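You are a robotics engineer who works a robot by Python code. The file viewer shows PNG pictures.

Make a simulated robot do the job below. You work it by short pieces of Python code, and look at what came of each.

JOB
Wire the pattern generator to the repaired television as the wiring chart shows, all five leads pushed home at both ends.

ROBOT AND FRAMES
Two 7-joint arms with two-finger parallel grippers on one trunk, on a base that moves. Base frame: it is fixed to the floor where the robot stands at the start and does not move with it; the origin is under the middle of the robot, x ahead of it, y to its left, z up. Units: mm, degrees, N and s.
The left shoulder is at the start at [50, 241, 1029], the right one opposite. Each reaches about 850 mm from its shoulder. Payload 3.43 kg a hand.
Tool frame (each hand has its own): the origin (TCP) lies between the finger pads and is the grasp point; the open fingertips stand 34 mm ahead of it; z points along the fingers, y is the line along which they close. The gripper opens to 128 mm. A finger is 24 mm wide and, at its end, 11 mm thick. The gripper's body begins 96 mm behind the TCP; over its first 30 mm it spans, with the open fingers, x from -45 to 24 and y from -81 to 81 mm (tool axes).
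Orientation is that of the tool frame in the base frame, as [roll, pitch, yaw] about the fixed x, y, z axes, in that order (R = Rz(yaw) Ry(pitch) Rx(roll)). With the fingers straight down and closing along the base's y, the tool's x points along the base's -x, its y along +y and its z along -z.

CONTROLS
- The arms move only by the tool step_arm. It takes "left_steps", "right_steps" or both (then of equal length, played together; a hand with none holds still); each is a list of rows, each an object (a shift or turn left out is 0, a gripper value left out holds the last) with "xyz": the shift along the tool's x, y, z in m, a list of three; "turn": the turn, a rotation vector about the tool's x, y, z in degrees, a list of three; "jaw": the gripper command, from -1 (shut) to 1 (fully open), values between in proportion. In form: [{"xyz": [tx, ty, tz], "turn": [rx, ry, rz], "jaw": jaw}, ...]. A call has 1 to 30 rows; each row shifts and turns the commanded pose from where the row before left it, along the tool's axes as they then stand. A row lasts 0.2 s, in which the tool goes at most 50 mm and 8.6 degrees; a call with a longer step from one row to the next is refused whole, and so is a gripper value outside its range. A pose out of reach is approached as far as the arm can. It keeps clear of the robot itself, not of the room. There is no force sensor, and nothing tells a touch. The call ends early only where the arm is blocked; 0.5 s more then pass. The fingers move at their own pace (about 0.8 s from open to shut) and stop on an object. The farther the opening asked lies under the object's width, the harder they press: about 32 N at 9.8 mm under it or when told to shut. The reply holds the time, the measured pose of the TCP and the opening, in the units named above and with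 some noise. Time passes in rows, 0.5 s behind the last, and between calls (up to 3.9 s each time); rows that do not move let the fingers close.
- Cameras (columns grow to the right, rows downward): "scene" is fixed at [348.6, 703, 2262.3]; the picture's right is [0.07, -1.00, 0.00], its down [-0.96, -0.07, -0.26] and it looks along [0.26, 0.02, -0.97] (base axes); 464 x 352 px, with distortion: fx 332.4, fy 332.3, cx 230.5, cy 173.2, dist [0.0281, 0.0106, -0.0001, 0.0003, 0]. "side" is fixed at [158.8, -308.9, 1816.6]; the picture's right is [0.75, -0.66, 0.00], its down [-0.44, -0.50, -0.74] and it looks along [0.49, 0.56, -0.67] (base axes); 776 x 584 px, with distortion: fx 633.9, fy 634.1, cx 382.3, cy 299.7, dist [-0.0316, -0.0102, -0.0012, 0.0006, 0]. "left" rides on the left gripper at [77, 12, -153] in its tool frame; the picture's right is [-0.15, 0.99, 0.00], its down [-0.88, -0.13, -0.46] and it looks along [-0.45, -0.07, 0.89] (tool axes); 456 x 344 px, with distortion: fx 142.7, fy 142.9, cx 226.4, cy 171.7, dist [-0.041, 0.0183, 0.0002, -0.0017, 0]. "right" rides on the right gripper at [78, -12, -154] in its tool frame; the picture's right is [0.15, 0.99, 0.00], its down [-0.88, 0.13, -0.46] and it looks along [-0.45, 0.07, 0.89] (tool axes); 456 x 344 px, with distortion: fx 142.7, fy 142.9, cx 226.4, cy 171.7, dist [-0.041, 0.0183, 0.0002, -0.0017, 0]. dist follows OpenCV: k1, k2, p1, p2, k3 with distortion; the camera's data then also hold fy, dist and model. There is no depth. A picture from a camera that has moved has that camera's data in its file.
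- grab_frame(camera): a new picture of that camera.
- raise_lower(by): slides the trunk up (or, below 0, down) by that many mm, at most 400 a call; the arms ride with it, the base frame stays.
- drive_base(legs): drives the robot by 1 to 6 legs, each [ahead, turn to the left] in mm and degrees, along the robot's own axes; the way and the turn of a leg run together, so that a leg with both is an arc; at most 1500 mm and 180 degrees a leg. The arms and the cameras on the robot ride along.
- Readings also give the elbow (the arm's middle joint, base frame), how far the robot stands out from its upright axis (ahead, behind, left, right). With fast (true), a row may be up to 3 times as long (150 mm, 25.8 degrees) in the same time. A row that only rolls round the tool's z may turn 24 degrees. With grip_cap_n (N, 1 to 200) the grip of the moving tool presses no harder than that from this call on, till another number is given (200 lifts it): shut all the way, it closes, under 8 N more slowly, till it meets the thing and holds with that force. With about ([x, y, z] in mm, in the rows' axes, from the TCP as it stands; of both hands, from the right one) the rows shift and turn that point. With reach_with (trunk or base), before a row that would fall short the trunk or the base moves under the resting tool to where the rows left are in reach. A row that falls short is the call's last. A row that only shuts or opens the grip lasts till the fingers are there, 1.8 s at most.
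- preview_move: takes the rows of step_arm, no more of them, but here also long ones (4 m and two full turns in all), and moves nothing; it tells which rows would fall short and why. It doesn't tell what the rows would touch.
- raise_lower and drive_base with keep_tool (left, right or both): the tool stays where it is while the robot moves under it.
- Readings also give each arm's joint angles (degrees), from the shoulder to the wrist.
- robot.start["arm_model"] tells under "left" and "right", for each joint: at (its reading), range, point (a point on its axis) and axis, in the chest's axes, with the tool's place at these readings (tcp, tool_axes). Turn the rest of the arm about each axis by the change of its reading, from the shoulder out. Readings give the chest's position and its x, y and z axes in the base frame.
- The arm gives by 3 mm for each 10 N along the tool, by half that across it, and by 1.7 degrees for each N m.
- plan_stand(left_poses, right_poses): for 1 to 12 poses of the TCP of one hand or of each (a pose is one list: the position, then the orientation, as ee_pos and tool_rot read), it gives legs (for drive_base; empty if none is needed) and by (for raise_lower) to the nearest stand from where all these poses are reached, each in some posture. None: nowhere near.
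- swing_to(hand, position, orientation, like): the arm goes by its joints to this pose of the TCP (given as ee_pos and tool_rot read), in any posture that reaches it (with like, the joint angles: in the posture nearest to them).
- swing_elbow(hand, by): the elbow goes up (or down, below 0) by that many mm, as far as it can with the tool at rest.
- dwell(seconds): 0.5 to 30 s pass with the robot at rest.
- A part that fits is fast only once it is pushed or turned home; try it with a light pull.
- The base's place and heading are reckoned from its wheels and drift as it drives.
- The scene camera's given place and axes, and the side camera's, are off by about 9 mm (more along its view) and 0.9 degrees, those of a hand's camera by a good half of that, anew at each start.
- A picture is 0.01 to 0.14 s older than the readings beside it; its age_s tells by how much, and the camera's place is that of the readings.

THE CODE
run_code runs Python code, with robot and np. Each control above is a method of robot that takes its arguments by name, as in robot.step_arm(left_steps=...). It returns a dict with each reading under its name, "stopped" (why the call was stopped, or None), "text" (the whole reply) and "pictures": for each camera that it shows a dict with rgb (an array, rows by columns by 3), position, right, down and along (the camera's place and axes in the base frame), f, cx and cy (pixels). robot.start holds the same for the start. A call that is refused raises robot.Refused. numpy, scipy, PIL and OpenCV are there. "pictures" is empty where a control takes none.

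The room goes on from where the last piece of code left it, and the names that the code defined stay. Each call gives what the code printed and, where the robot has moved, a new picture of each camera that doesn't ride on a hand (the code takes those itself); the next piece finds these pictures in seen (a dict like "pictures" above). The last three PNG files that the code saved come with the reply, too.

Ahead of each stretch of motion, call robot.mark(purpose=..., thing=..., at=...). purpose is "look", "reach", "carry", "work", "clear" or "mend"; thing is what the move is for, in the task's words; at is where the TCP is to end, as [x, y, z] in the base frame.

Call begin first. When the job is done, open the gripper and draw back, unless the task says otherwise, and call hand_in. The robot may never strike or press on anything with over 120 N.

Request:
begin()

```text
The code runs in /workdir/runs/start0.
t: 0.0
left_ee_pos: [391.8, 485.4, 1030.0]
left_tool_rot: [-179.9, 0.0, -179.8]
left_opening: 128.1
left_joint angles: [-11.1, 121.6, 23.6, 83.3, 120.4, -102.5, 6.4]
left_elbow: [100.3, 500.5, 1193.2]
right_ee_pos: [366.5, 66.8, 1035.2]
right_tool_rot: [179.9, 0.0, 179.9]
right_opening: 127.9
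right_joint angles: [111.7, -3.0, -69.4, 76.6, -71.9, 112.7, -92.7]
right_elbow: [334.5, -206.3, 1149.2]
trunk travel left (down, up): [-200.0, 201.0]
robot x, y, heading: [0.7, 0.3, -0.2]
stands out: [436.0, 280.0, 567.0, 295.0]
chest position: [0.3, -0.8, 1028.8]
chest axes: [[1.0, 0.0, 0.0], [0.0, 1.0, 0.0], [0.0, 0.0, 1.0]]
at 0 s; pictures: scene, side
```

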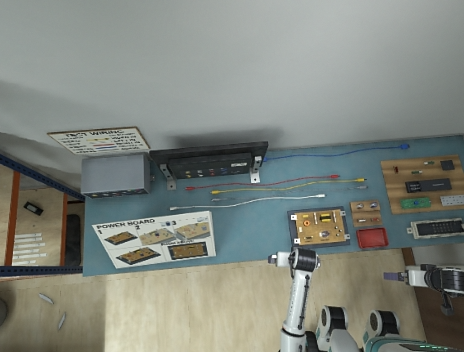

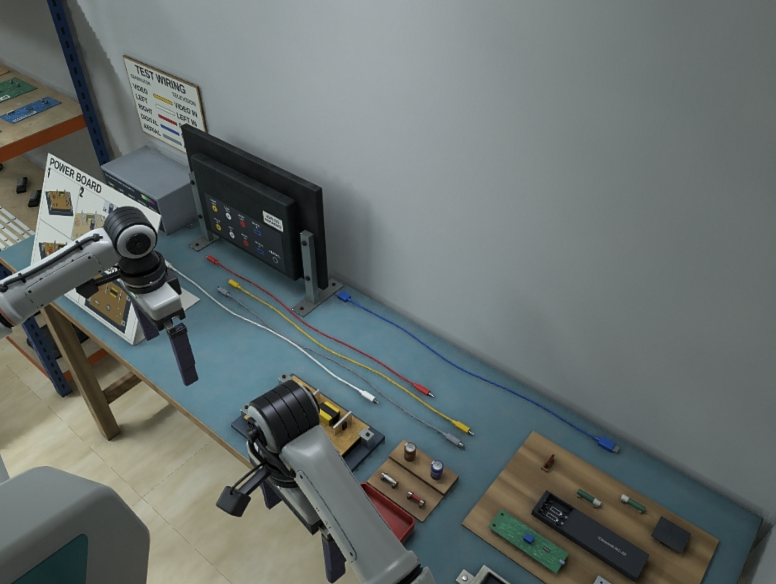

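```python
import numpy as np, cv2, json
from PIL import Image
print(robot.start.keys())
for k,v in robot.start.items():
    if k not in('pictures','text'): print(k, v)
for k,p in robot.start['pictures'].items():
    print(k,{a:b for a,b in p.items() if a!='rgb'})
def save(img,name,scale=1,box=None):
    if box: img=img[box[1]:box[3],box[0]:box[2]]
    im=cv2.resize(img,None,fx=scale,fy=scale,interpolation=cv2.INTER_CUBIC)
    Image.fromarray(im).save(name)
L=robot.grab_frame(camera='left'); R=robot.grab_frame(camera='right')
print(L['text'])
save(L['pictures']['left']['rgb'],'l.png',2.5)
save(R['pictures']['right']['rgb'],'r.png',2.5)
save(robot.start['pictures']['scene']['rgb'],'sc.png',4,(30,100,330,290))
```

```text
dict_keys(['stopped', 'text', 't', 'left_ee_pos', 'left_tool_rot', 'left_opening', 'left_joint angles', 'left_elbow', 'right_ee_pos', 'right_tool_rot', 'right_opening', 'right_joint angles', 'right_elbow', 'trunk travel left (down, up)', 'robot x, y, heading', 'stands out', 'chest position', 'chest axes', 'pictures', 'arm_model'])
stopped None
t 0.0
left_ee_pos [391.8, 485.4, 1030.0]
left_tool_rot [-179.9, 0.0, -179.8]
left_opening 128.1
left_joint angles [-11.1, 121.6, 23.6, 83.3, 120.4, -102.5, 6.4]
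left_elbow [100.3, 500.5, 1193.2]
right_ee_pos [366.5, 66.8, 1035.2]
right_tool_rot [179.9, 0.0, 179.9]
right_opening 127.9
right_joint angles [111.7, -3.0, -69.4, 76.6, -71.9, 112.7, -92.7]
right_elbow [334.5, -206.3, 1149.2]
trunk travel left (down, up) [-200.0, 201.0]
robot x, y, heading [0.7, 0.3, -0.2]
stands out [436.0, 280.0, 567.0, 295.0]
chest position [0.3, -0.8, 1028.8]
chest axes [[1.0, 0.0, 0.0], [0.0, 1.0, 0.0], [0.0, 0.0, 1.0]]
arm_model {'left': {'at': [-11.13, 121.65, 23.61, 83.3, 120.36, -102.53, 6.44], 'range': [[-66.0, 170.0], [-23.0, 147.0], [-147.0, 147.0], [2.0, 144.0], [-164.0, 164.0], [-115.0, 115.0], [-172.0, 172.0]], 'point': [[50.0, 176.8, 0.0], [50.0, 241.2, 0.0], [59.4, 320.3, 47.9], [100.7, 500.8, 162.8], [193.6, 507.7, 193.4], [391.5, 485.4, 237.6], [391.5, 485.4, 182.6]], 'axis': [[0.0, -1.0, 0.0], [0.9812, 0.0, -0.193], [-0.1013, -0.8513, -0.5149], [0.2424, 0.4808, -0.8427], [-0.9701, 0.1094, -0.2166], [-0.1122, -0.9937, 0.0006], [0.0003, 0.0005, 1.0]], 'slides': [False, False, False, False, False, False, False], 'tcp': [391.4, 485.3, 1.6], 'tool_axes': [[-1.0, 0.0, 0.0003], [0.0, 1.0, -0.0005], [-0.0003, -0.0005, -1.0]]}, 'right': {'at': [111.65, -2.99, -69.41, 76.61, -71.89, 112.66, -92.73], 'range': [[-66.0, 170.0], [-23.0, 147.0], [-147.0, 147.0], [2.0, 144.0], [-164.0, 164.0], [-115.0, 115.0], [-172.0, 172.0]], 'point': [[50.0, -176.7, 0.0], [50.0, -241.1, 0.0], [136.3, -236.3, 34.3], [334.2, -206.3, 120.4], [357.4, -121.1, 163.2], [366.5, 66.8, 241.9], [366.5, 66.9, 186.9]], 'axis': [[0.0, -1.0, 0.0], [0.369, 0.0, -0.9294], [0.9282, 0.0521, 0.3685], [-0.3284, -0.3512, 0.8768], [0.0445, 0.9215, 0.3858], [-0.9988, 0.0483, -0.0001], [0.0002, 0.0006, -1.0]], 'slides': [False, False, False, False, False, False, False], 'tcp': [366.5, 67.0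, 5.9], 'tool_axes': [[-1.0, 0.0007, -0.0002], [0.0007, 1.0, 0.0006], [0.0002, 0.0006, -1.0]]}}
scene {'position': array([ 348.6,  703. , 2262.3]), 'right': array([ 0.071 , -0.9975,  0.    ]), 'down': array([-0.9639, -0.0686, -0.2572]), 'along': array([ 0.2565,  0.0182, -0.9664]), 'f': 332.4, 'cx': 230.5, 'cy': 173.2, 'fy': 332.3, 'dist': array([ 0.0281,  0.0106, -0.0001,  0.0003,  0.    ]), 'model': 'radial', 'age_s': 0.049}
right {'position': array([ 287.6,   55.9, 1188. ]), 'right': array([-1.449e-01,  9.894e-01,  7.000e-04]), 'down': array([0.8808, 0.1287, 0.4554]), 'along': array([ 0.4506,  0.0665, -0.8902]), 'f': 142.7, 'cx': 226.4, 'cy': 171.7, 'fy': 142.9, 'dist': array([-0.041 ,  0.0183,  0.0002, -0.0017,  0.    ]), 'model': 'radial', 'age_s': 0.027}
left {'position': array([ 314.5,  496.3, 1182.2]), 'right': array([ 0.1468,  0.9891, -0.0011]), 'down': array([ 0.8805, -0.1302,  0.4559]), 'along': array([ 0.4508, -0.0679, -0.89  ]), 'f': 142.7, 'cx': 226.4, 'cy': 171.7, 'fy': 142.9, 'dist': array([-0.041 ,  0.0183,  0.0002, -0.0017,  0.    ]), 'model': 'radial', 'age_s': 0.042}
side {'position': array([ 158.8, -308.9, 1816.6]), 'right': array([ 0.7474, -0.6643,  0.    ]), 'down': array([-0.4442, -0.4998, -0.7435]), 'along': array([ 0.494 ,  0.5557, -0.6687]), 'f': 633.9, 'cx': 382.3, 'cy': 299.7, 'fy': 634.1, 'dist': array([-0.0316, -0.0102, -0.0012,  0.0006,  0.    ]), 'model': 'radial', 'age_s': 0.04}
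taken
at 0 s; pictures: l.png, r.png, sc.png
```

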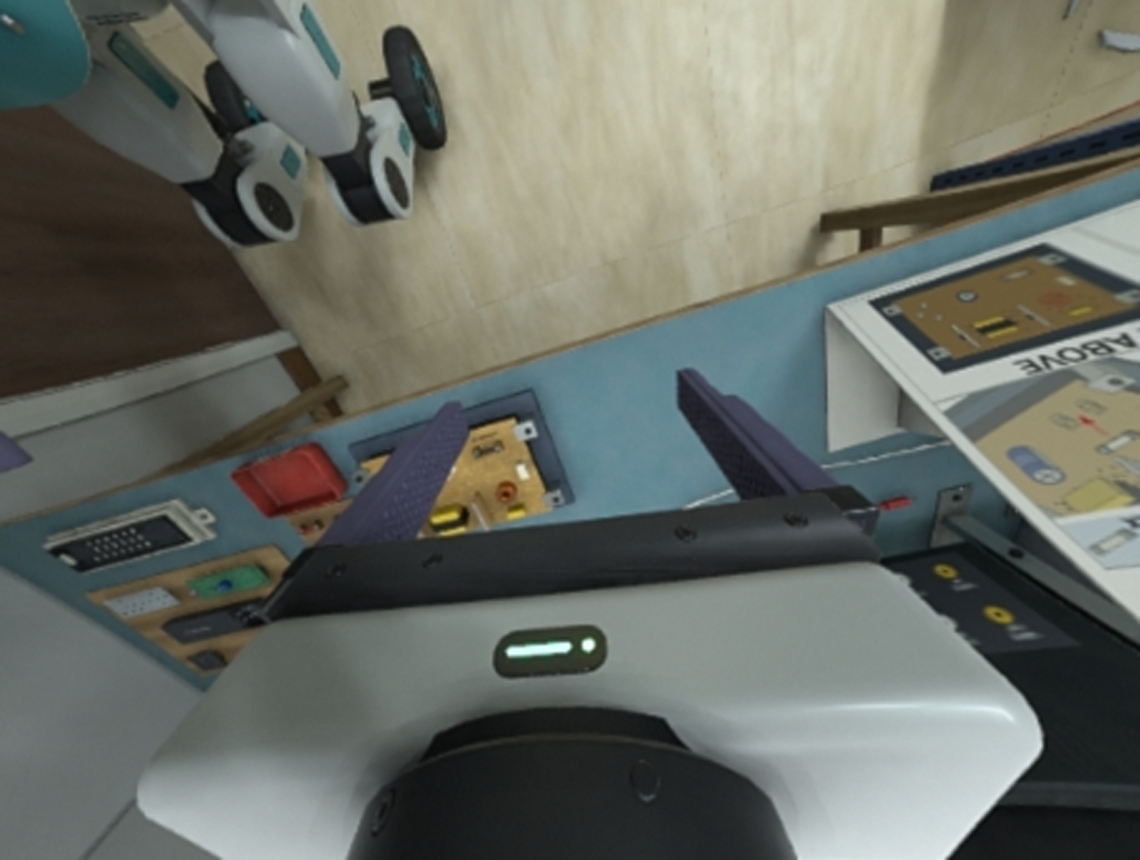

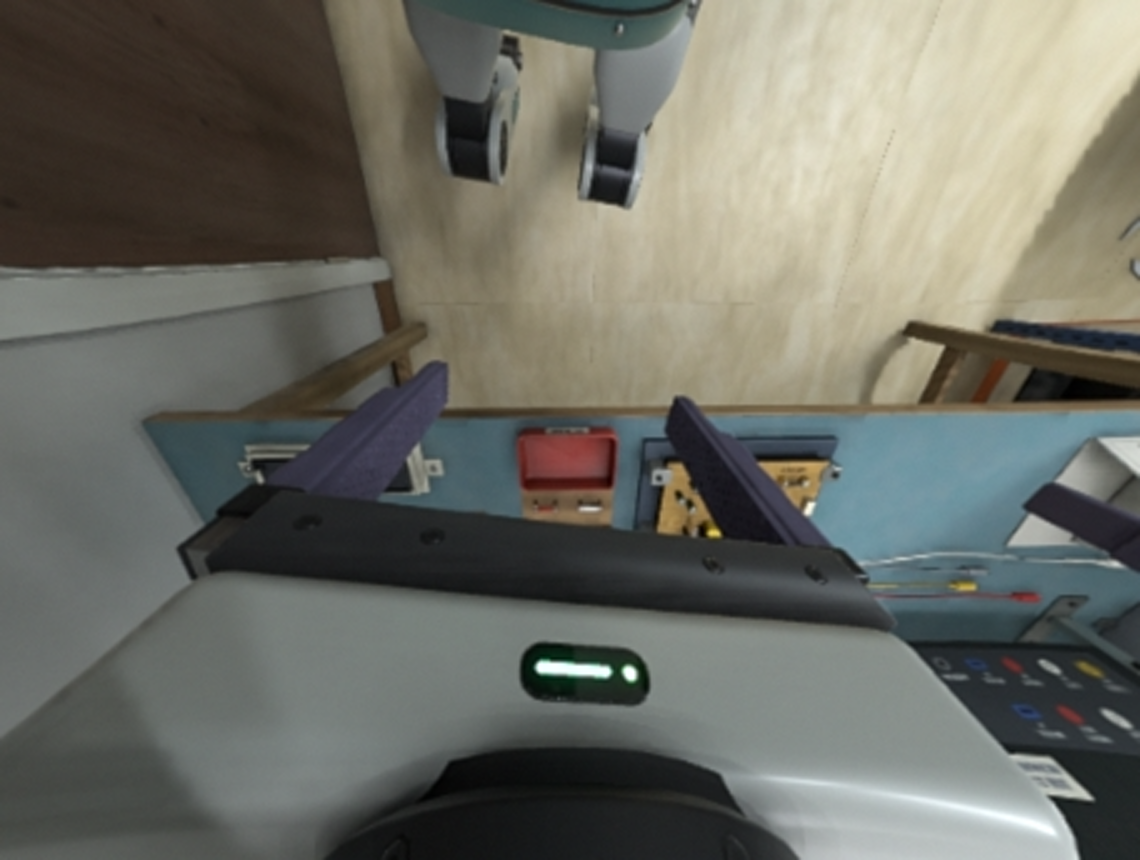

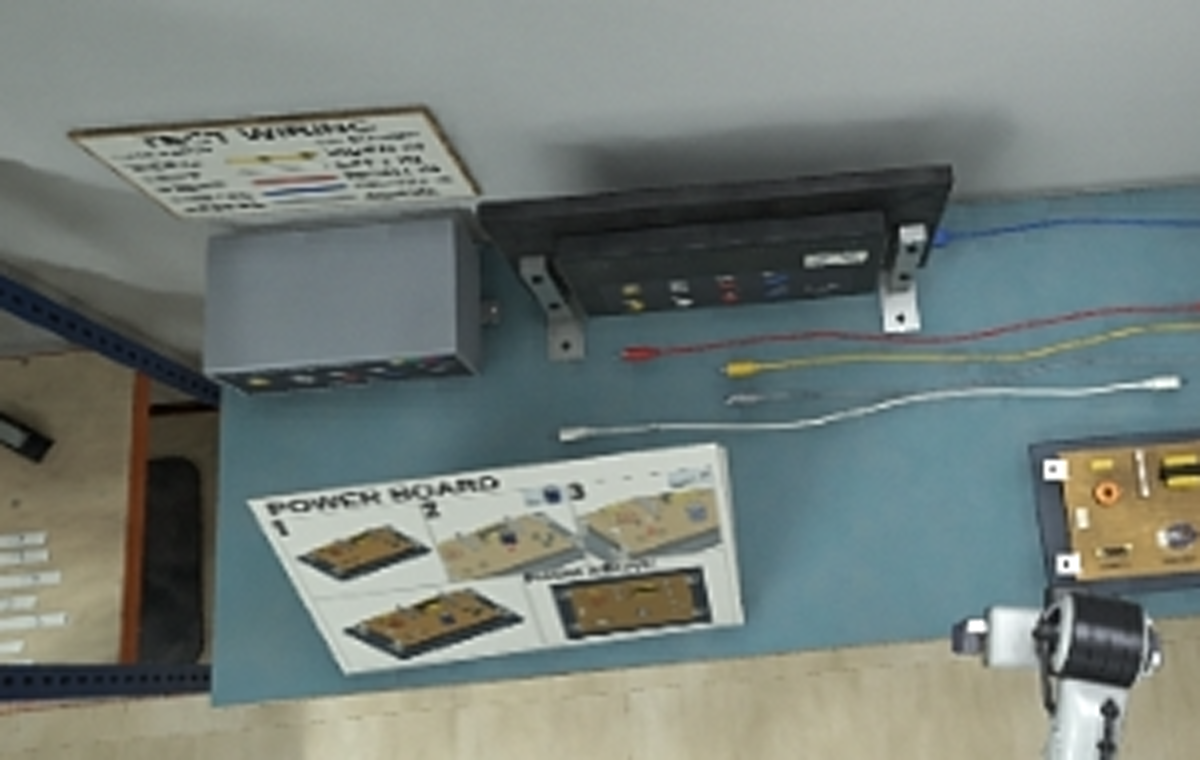

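```python
def avg(cam,n=8):
    ps=[robot.grab_frame(camera=cam)['pictures'][cam] for i in range(n)]
    p=dict(ps[-1]); p['rgb']=np.mean([q['rgb'].astype(float) for q in ps],0).round().astype(np.uint8); return p
SC0=avg('scene'); SD0=avg('side')
save(SD0['rgb'],'a.png',8,(90,40,230,240))
save(SD0['rgb'],'b.png',7,(180,170,360,330))
save(SD0['rgb'],'c.png',3.5,(280,270,640,480))
```

```text
at 0 s; pictures: a.png, b.png, c.png
```

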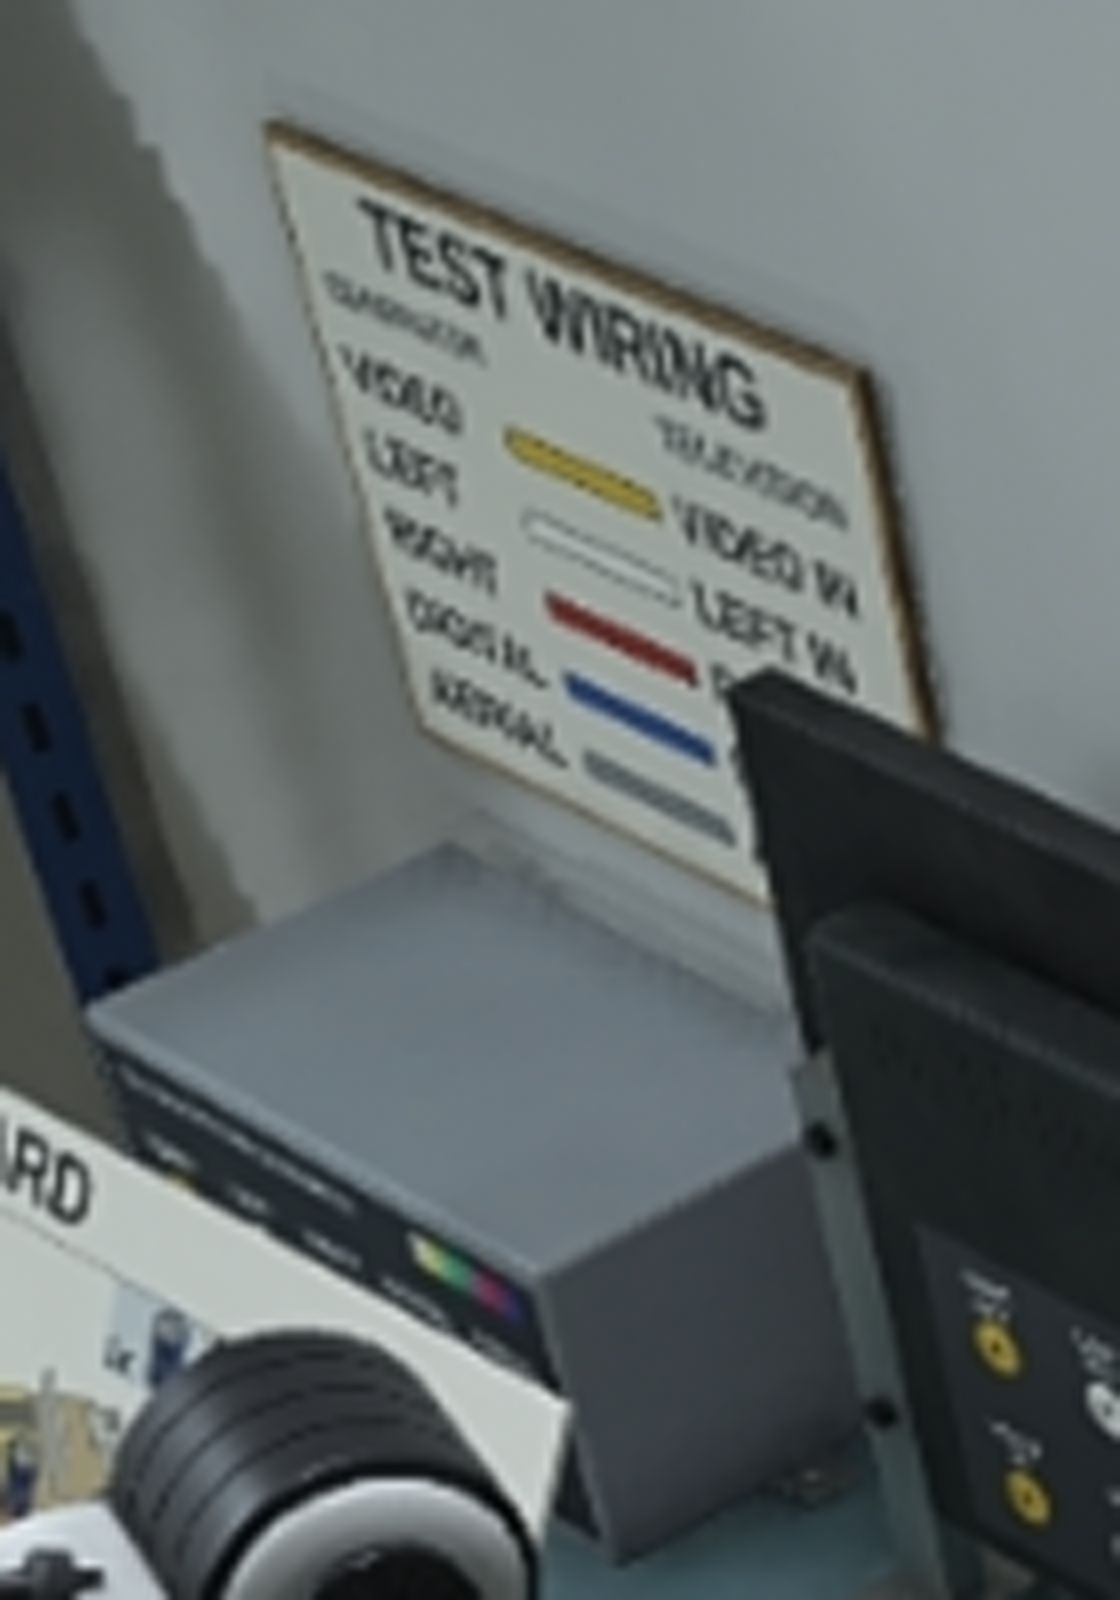

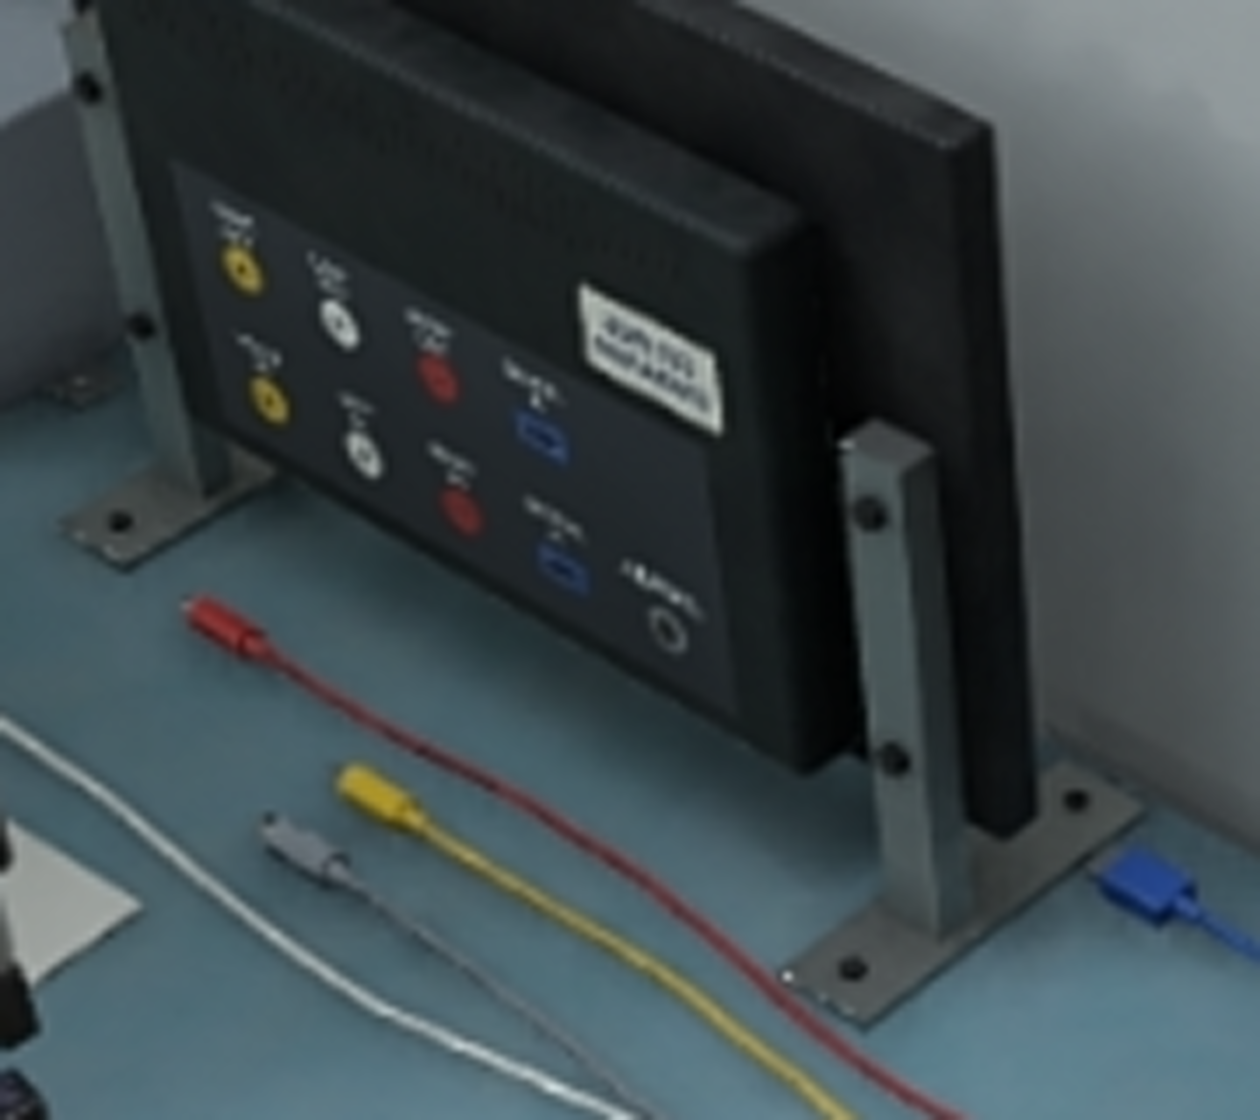

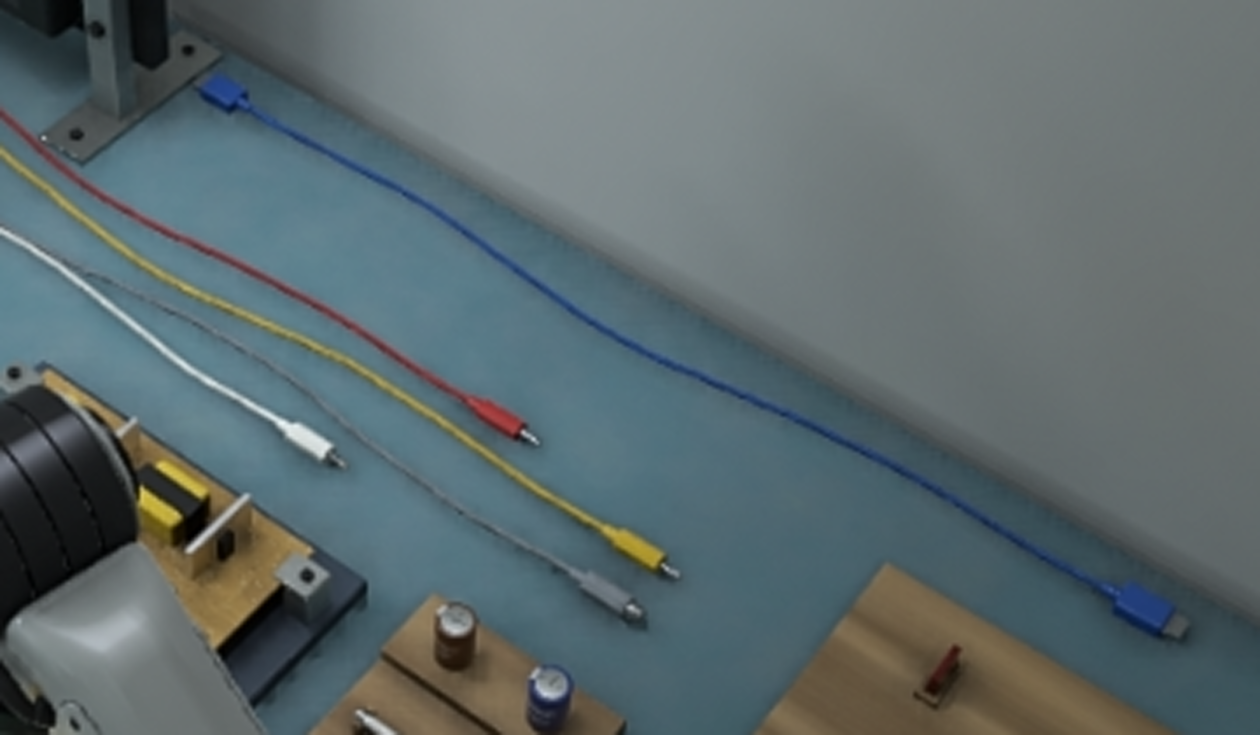

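```python
def grid(img,name,box,s,step=10):
    x0,y0,x1,y1=box
    im=cv2.resize(np.ascontiguousarray(img[y0:y1,x0:x1]),None,fx=s,fy=s,interpolation=cv2.INTER_CUBIC)
    for x in range((x0//step+1)*step,x1,step):
        X=int((x-x0+.5)*s); cv2.line(im,(X,0),(X,8),(255,255,0),1); cv2.putText(im,str(x),(X-12,20),0,.4,(255,255,0),1)
    for y in range((y0//step+1)*step,y1,step):
        Y=int((y-y0+.5)*s); cv2.line(im,(0,Y),(8,Y),(255,255,0),1); cv2.putText(im,str(y),(10,Y+4),0,.4,(255,255,0),1)
    Image.fromarray(im).save(name)
grid(SC0['rgb'],'a.png',(40,120,170,215),10)
grid(SC0['rgb'],'b.png',(150,130,290,225),10)
grid(SC0['rgb'],'c.png',(280,130,420,225),10)
```

```text
at 0 s; pictures: a.png, b.png, c.png
```

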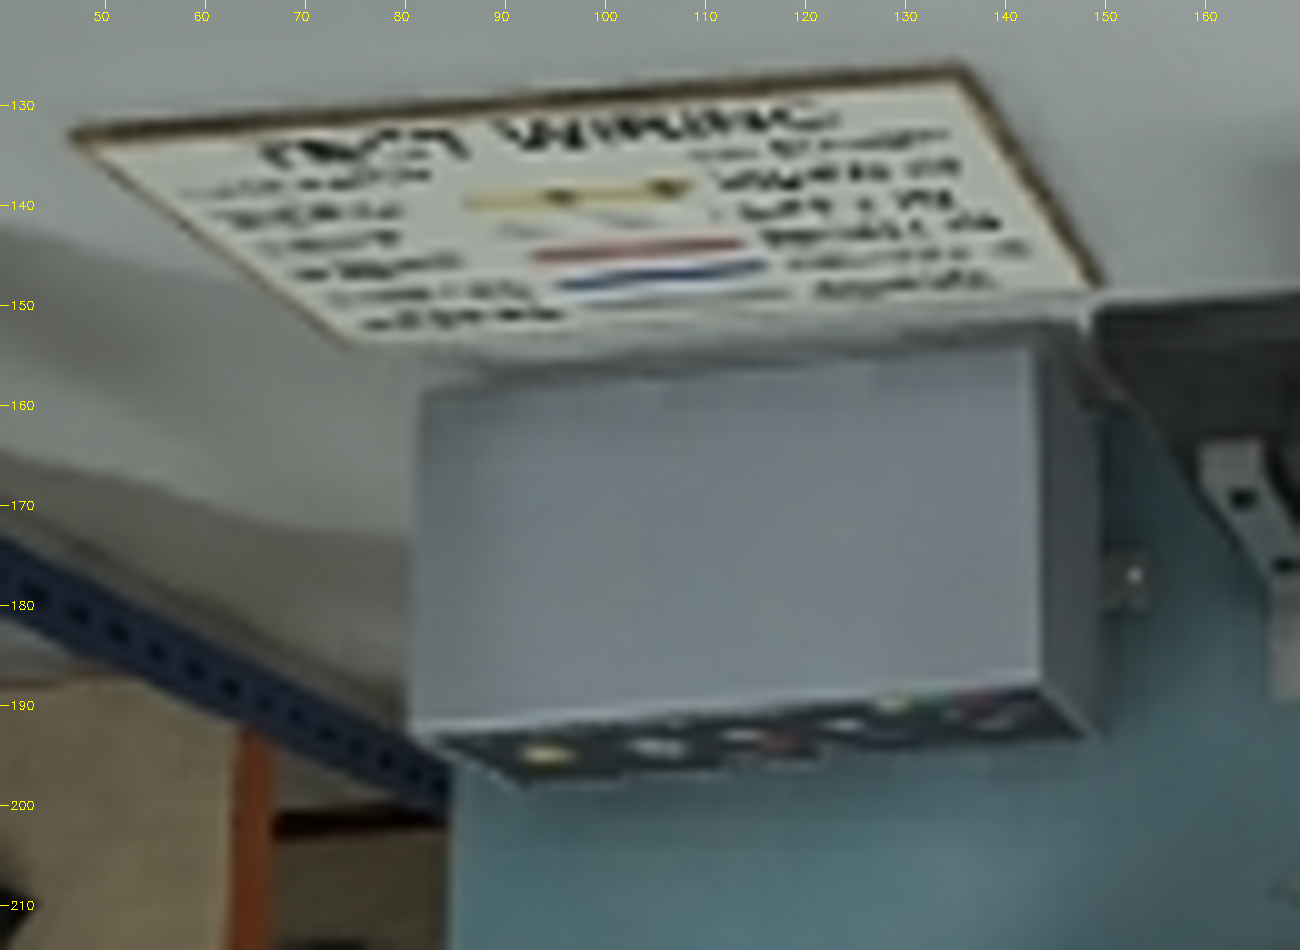

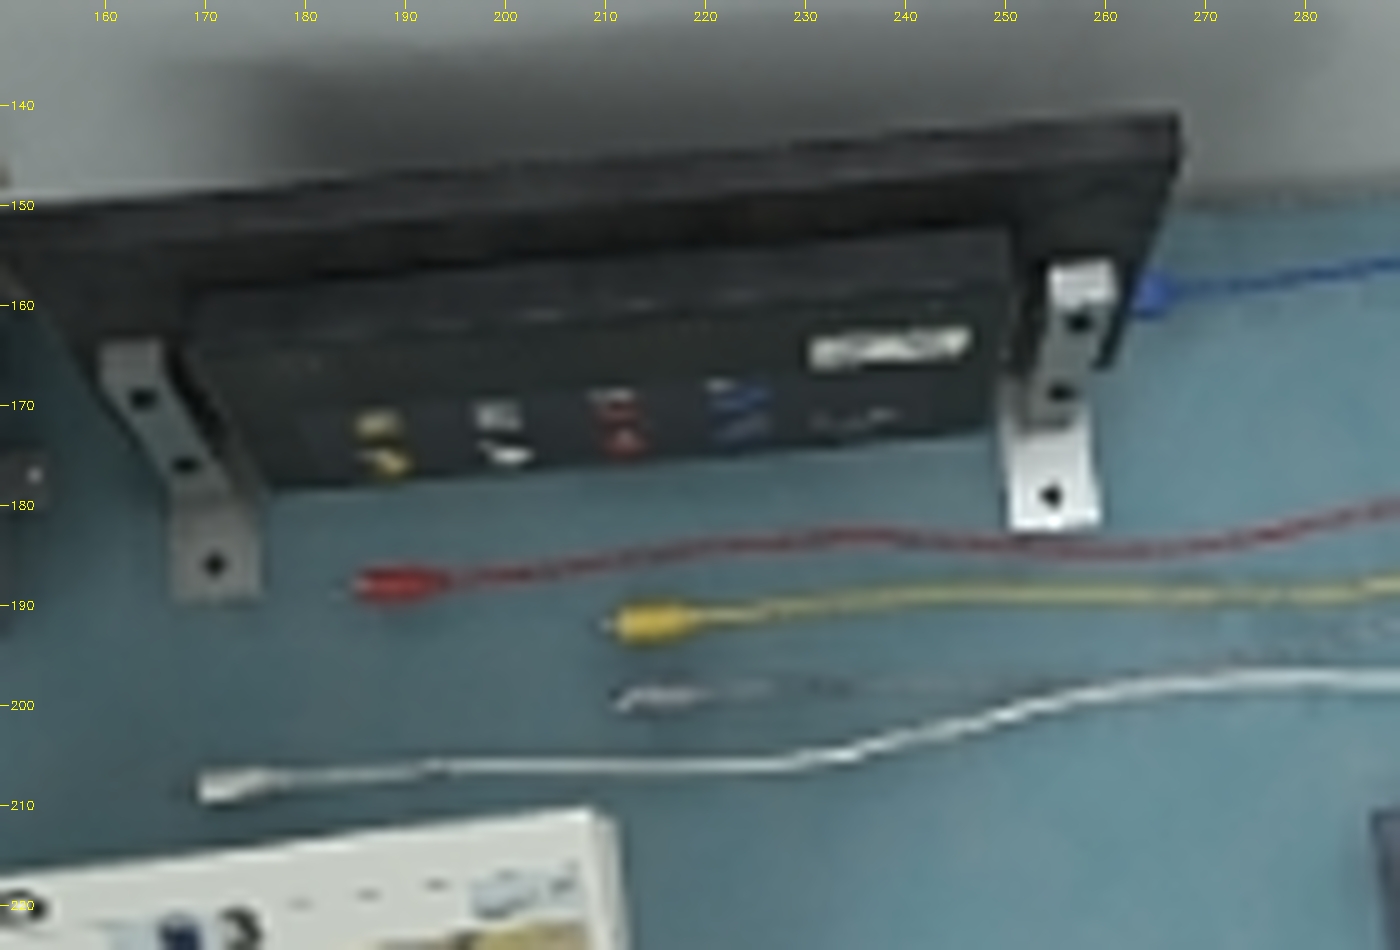

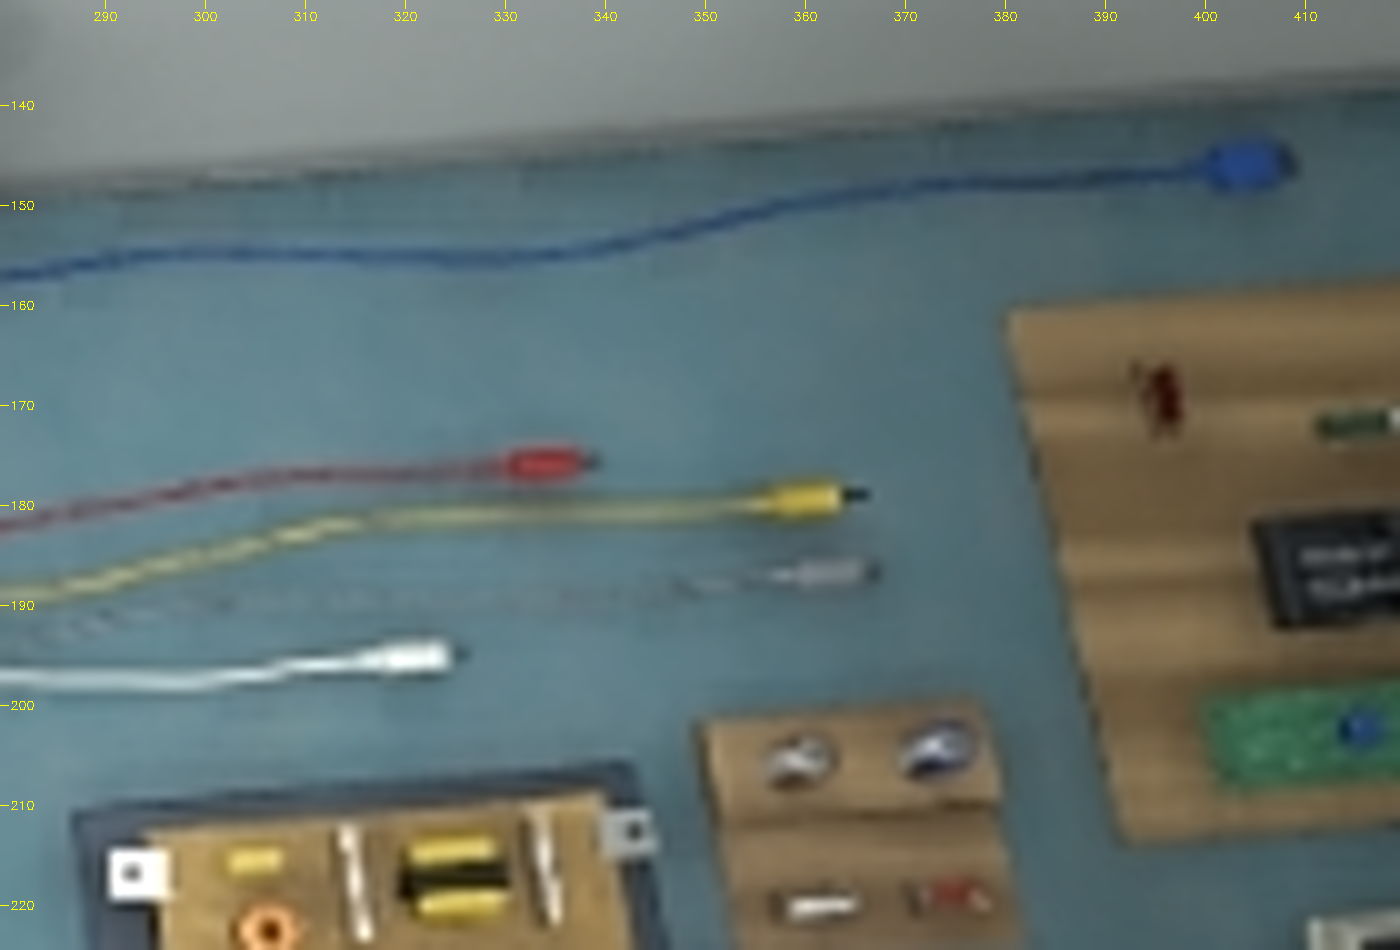

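```python
from scipy.spatial.transform import Rotation as Rot
from scipy.optimize import least_squares
np.set_printoptions(precision=1,suppress=True,linewidth=150)
def Kof(p): return np.array([[p['f'],0,p['cx']],[0,p['fy'],p['cy']],[0,0,1.]])
def Rof(p):
    M=np.array([p['right'],p['down'],p['along']],float).T
    u,s,vt=np.linalg.svd(M); return u@vt
def ray(p,uv):
    q=cv2.undistortPointsIter(np.array(uv,float).reshape(1,1,2),Kof(p),np.array(p['dist'],float),None,None,(3,50,1e-9)).ravel()
    d=Rof(p)@np.array([q[0],q[1],1.]); return np.array(p['position'],float),d/np.linalg.norm(d)
def proj(p,X):
    X=np.atleast_2d(np.array(X,float)); c=(X-p['position'])@Rof(p)
    x=c[:,0]/c[:,2]; y=c[:,1]/c[:,2]; k1,k2,p1,p2,k3=p['dist']; r2=x*x+y*y; g=1+k1*r2+k2*r2*r2+k3*r2**3
    return np.stack([p['f']*(x*g+2*p1*x*y+p2*(r2+2*x*x))+p['cx'],p['fy']*(y*g+p1*(r2+2*y*y)+2*p2*x*y)+p['cy']],1).squeeze()
def tri(*obs):
    A=np.zeros((3,3));b=np.zeros(3);rs=[]
    for p,uv in obs:
        o,d=ray(p,uv); M=np.eye(3)-np.outer(d,d); A+=M;b+=M@o;rs.append((o,M))
    X=np.linalg.solve(A,b); return X,np.array([np.linalg.norm(M@(X-o)) for o,M in rs])
def onplane(p,uv,ax,val):
    o,d=ray(p,uv); return o+d*(val-o[ax])/d[ax]
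def c2(x,y,x0,y0,s): return (x0+x/s-.5,y0+y/s-.5)
A_=lambda x,y:c2(x,y,40,120,10); B_=lambda x,y:c2(x,y,150,130,10); C_=lambda x,y:c2(x,y,280,130,10)
sa=lambda x,y:c2(x,y,90,40,8); sb=lambda x,y:c2(x,y,180,170,7); sc_=lambda x,y:c2(x,y,280,270,3.5)
P={'footL':(B_(214,565),sb(120,521)),'footR':(B_(1051,495),sb(852,968)),
'tvYu':(B_(378,425),sb(242,268)),'tvYl':(B_(388,463),sb(269,400)),'tvWu':(B_(500,418),sb(339,323)),'tvWl':(B_(507,455),sb(364,454)),
'tvRu':(B_(618,410),sb(437,378)),'tvRl':(B_(624,442),sb(461,511)),'tvBu':(B_(742,398),sb(541,437)),'tvBl':(B_(744,430),sb(562,569)),'tvA':(B_(858,422),sb(666,631)),
'redL':(B_(395,585),sb(222,623)),'yelL':(B_(652,622),sb(372,792)),'greyL':(B_(660,697),sb(302,850)),'blueL':(B_(1145,297),sb(1146,884)),
'redR':(C_(545,465),sc_(500,418)),'yelR':(C_(808,498),sc_(640,549)),'greyR':(C_(828,573),sc_(607,592)),'whiteR':(C_(415,657),sc_(310,441)),'blueR':(C_(1245,165),sc_(1145,609)),
'genTFL':(A_(412,727),sa(88,1015)),'genTFR':(A_(1038,678),sa(540,1275)),'genBFR':(A_(1098,735),sa(618,1565)),'genTBL':(A_(422,392),sa(448,845)),
'chartTL':(A_(68,135),sa(266,125)),'chartTR':(A_(962,68),sa(862,372)),'signTR':(B_(595,812),sa(570,1410)),
'tvTR':(B_(1178,117),sb(990,122)),'postR':(B_(1082,283),sb(885,445)),
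'signTL':(c2(248,500,30,100,4),(49.5,153)),'signBR':(c2(744,623,30,100,4),(133,344))}
W={}
for k,(a,b) in P.items():
    X,e=tri((SC0,a),(SD0,b)); W[k]=X; print(k,X,e)
```

```text
footL [659.5 984.9 835.4] [8.9 8.9]
footR [720.9 618.  826.5] [10.4 10.4]
tvYu [690.1 898.5 975.8] [7.4 7.4]
tvYl [689.7 900.9 919.7] [8.5 8.5]
tvWu [697.5 849.9 974.4] [8.1 8.1]
tvWl [697.2 851.6 919.6] [9. 9.]
tvRu [705.2 802.8 973. ] [8.7 8.7]
tvRl [706.  803.5 918. ] [8.3 8.3]
tvBu [713.7 753.5 971.9] [8.3 8.3]
tvBl [714.3 753.9 918. ] [7.8 7.8]
tvA [722.3 706.3 915.4] [8.3 8.3]
redL [655.8 904.4 837.1] [8.9 8.9]
yelL [647.6 790.7 835.2] [8.8 8.8]
greyL [615.5 784.6 831.5] [9. 9.]
blueL [814.7 580.4 832.4] [10.8 10.8]
redR [762.3 263.3 821. ] [11.6 11.6]
yelR [755.8 146.5 819.1] [11.5 11.5]
greyR [721.9 138.9 818.9] [11.4 11.4]
whiteR [669.3 322.4 822.7] [10.5 10.5]
blueR [930.7 -60.  813.8] [13.5 13.5]
genTFL [ 581.8 1319.2  949.4] [5.9 5.9]
genTFR [ 622.1 1073.8  945.6] [8.1 8.1]
genBFR [ 621.8 1076.2  832.3] [8.4 8.4]
genTBL [ 722.  1339.3  952.8] [7.8 7.8]
chartTL [ 731.9 1352.6 1202. ] [5.8 5.8]
chartTR [ 782.3 1058.4 1196.6] [7.3 7.3]
signTR [ 524.7  790.1 1084.8] [6.9 6.9]
tvTR [ 787.5  596.6 1130.6] [9.6 9.6]
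postR [ 757.7  621.5 1018.2] [9. 9.]
signTL [ 446.4 1193.3 1092.3] [6. 6.]
signBR [378.9 765.7 829. ] [8.6 8.6]
at 0 s; pictures: none, as the robot has not moved
```

```python
L0=avg('left'); R0=avg('right')
grid(L0['rgb'],'a.png',(316,70,456,290),6)
grid(R0['rgb'],'b.png',(326,150,456,330),8)
grid(SD0['rgb'],'c.png',(0,130,230,400),5)
```

```text
at 0 s; pictures: a.png, b.png, c.png
```

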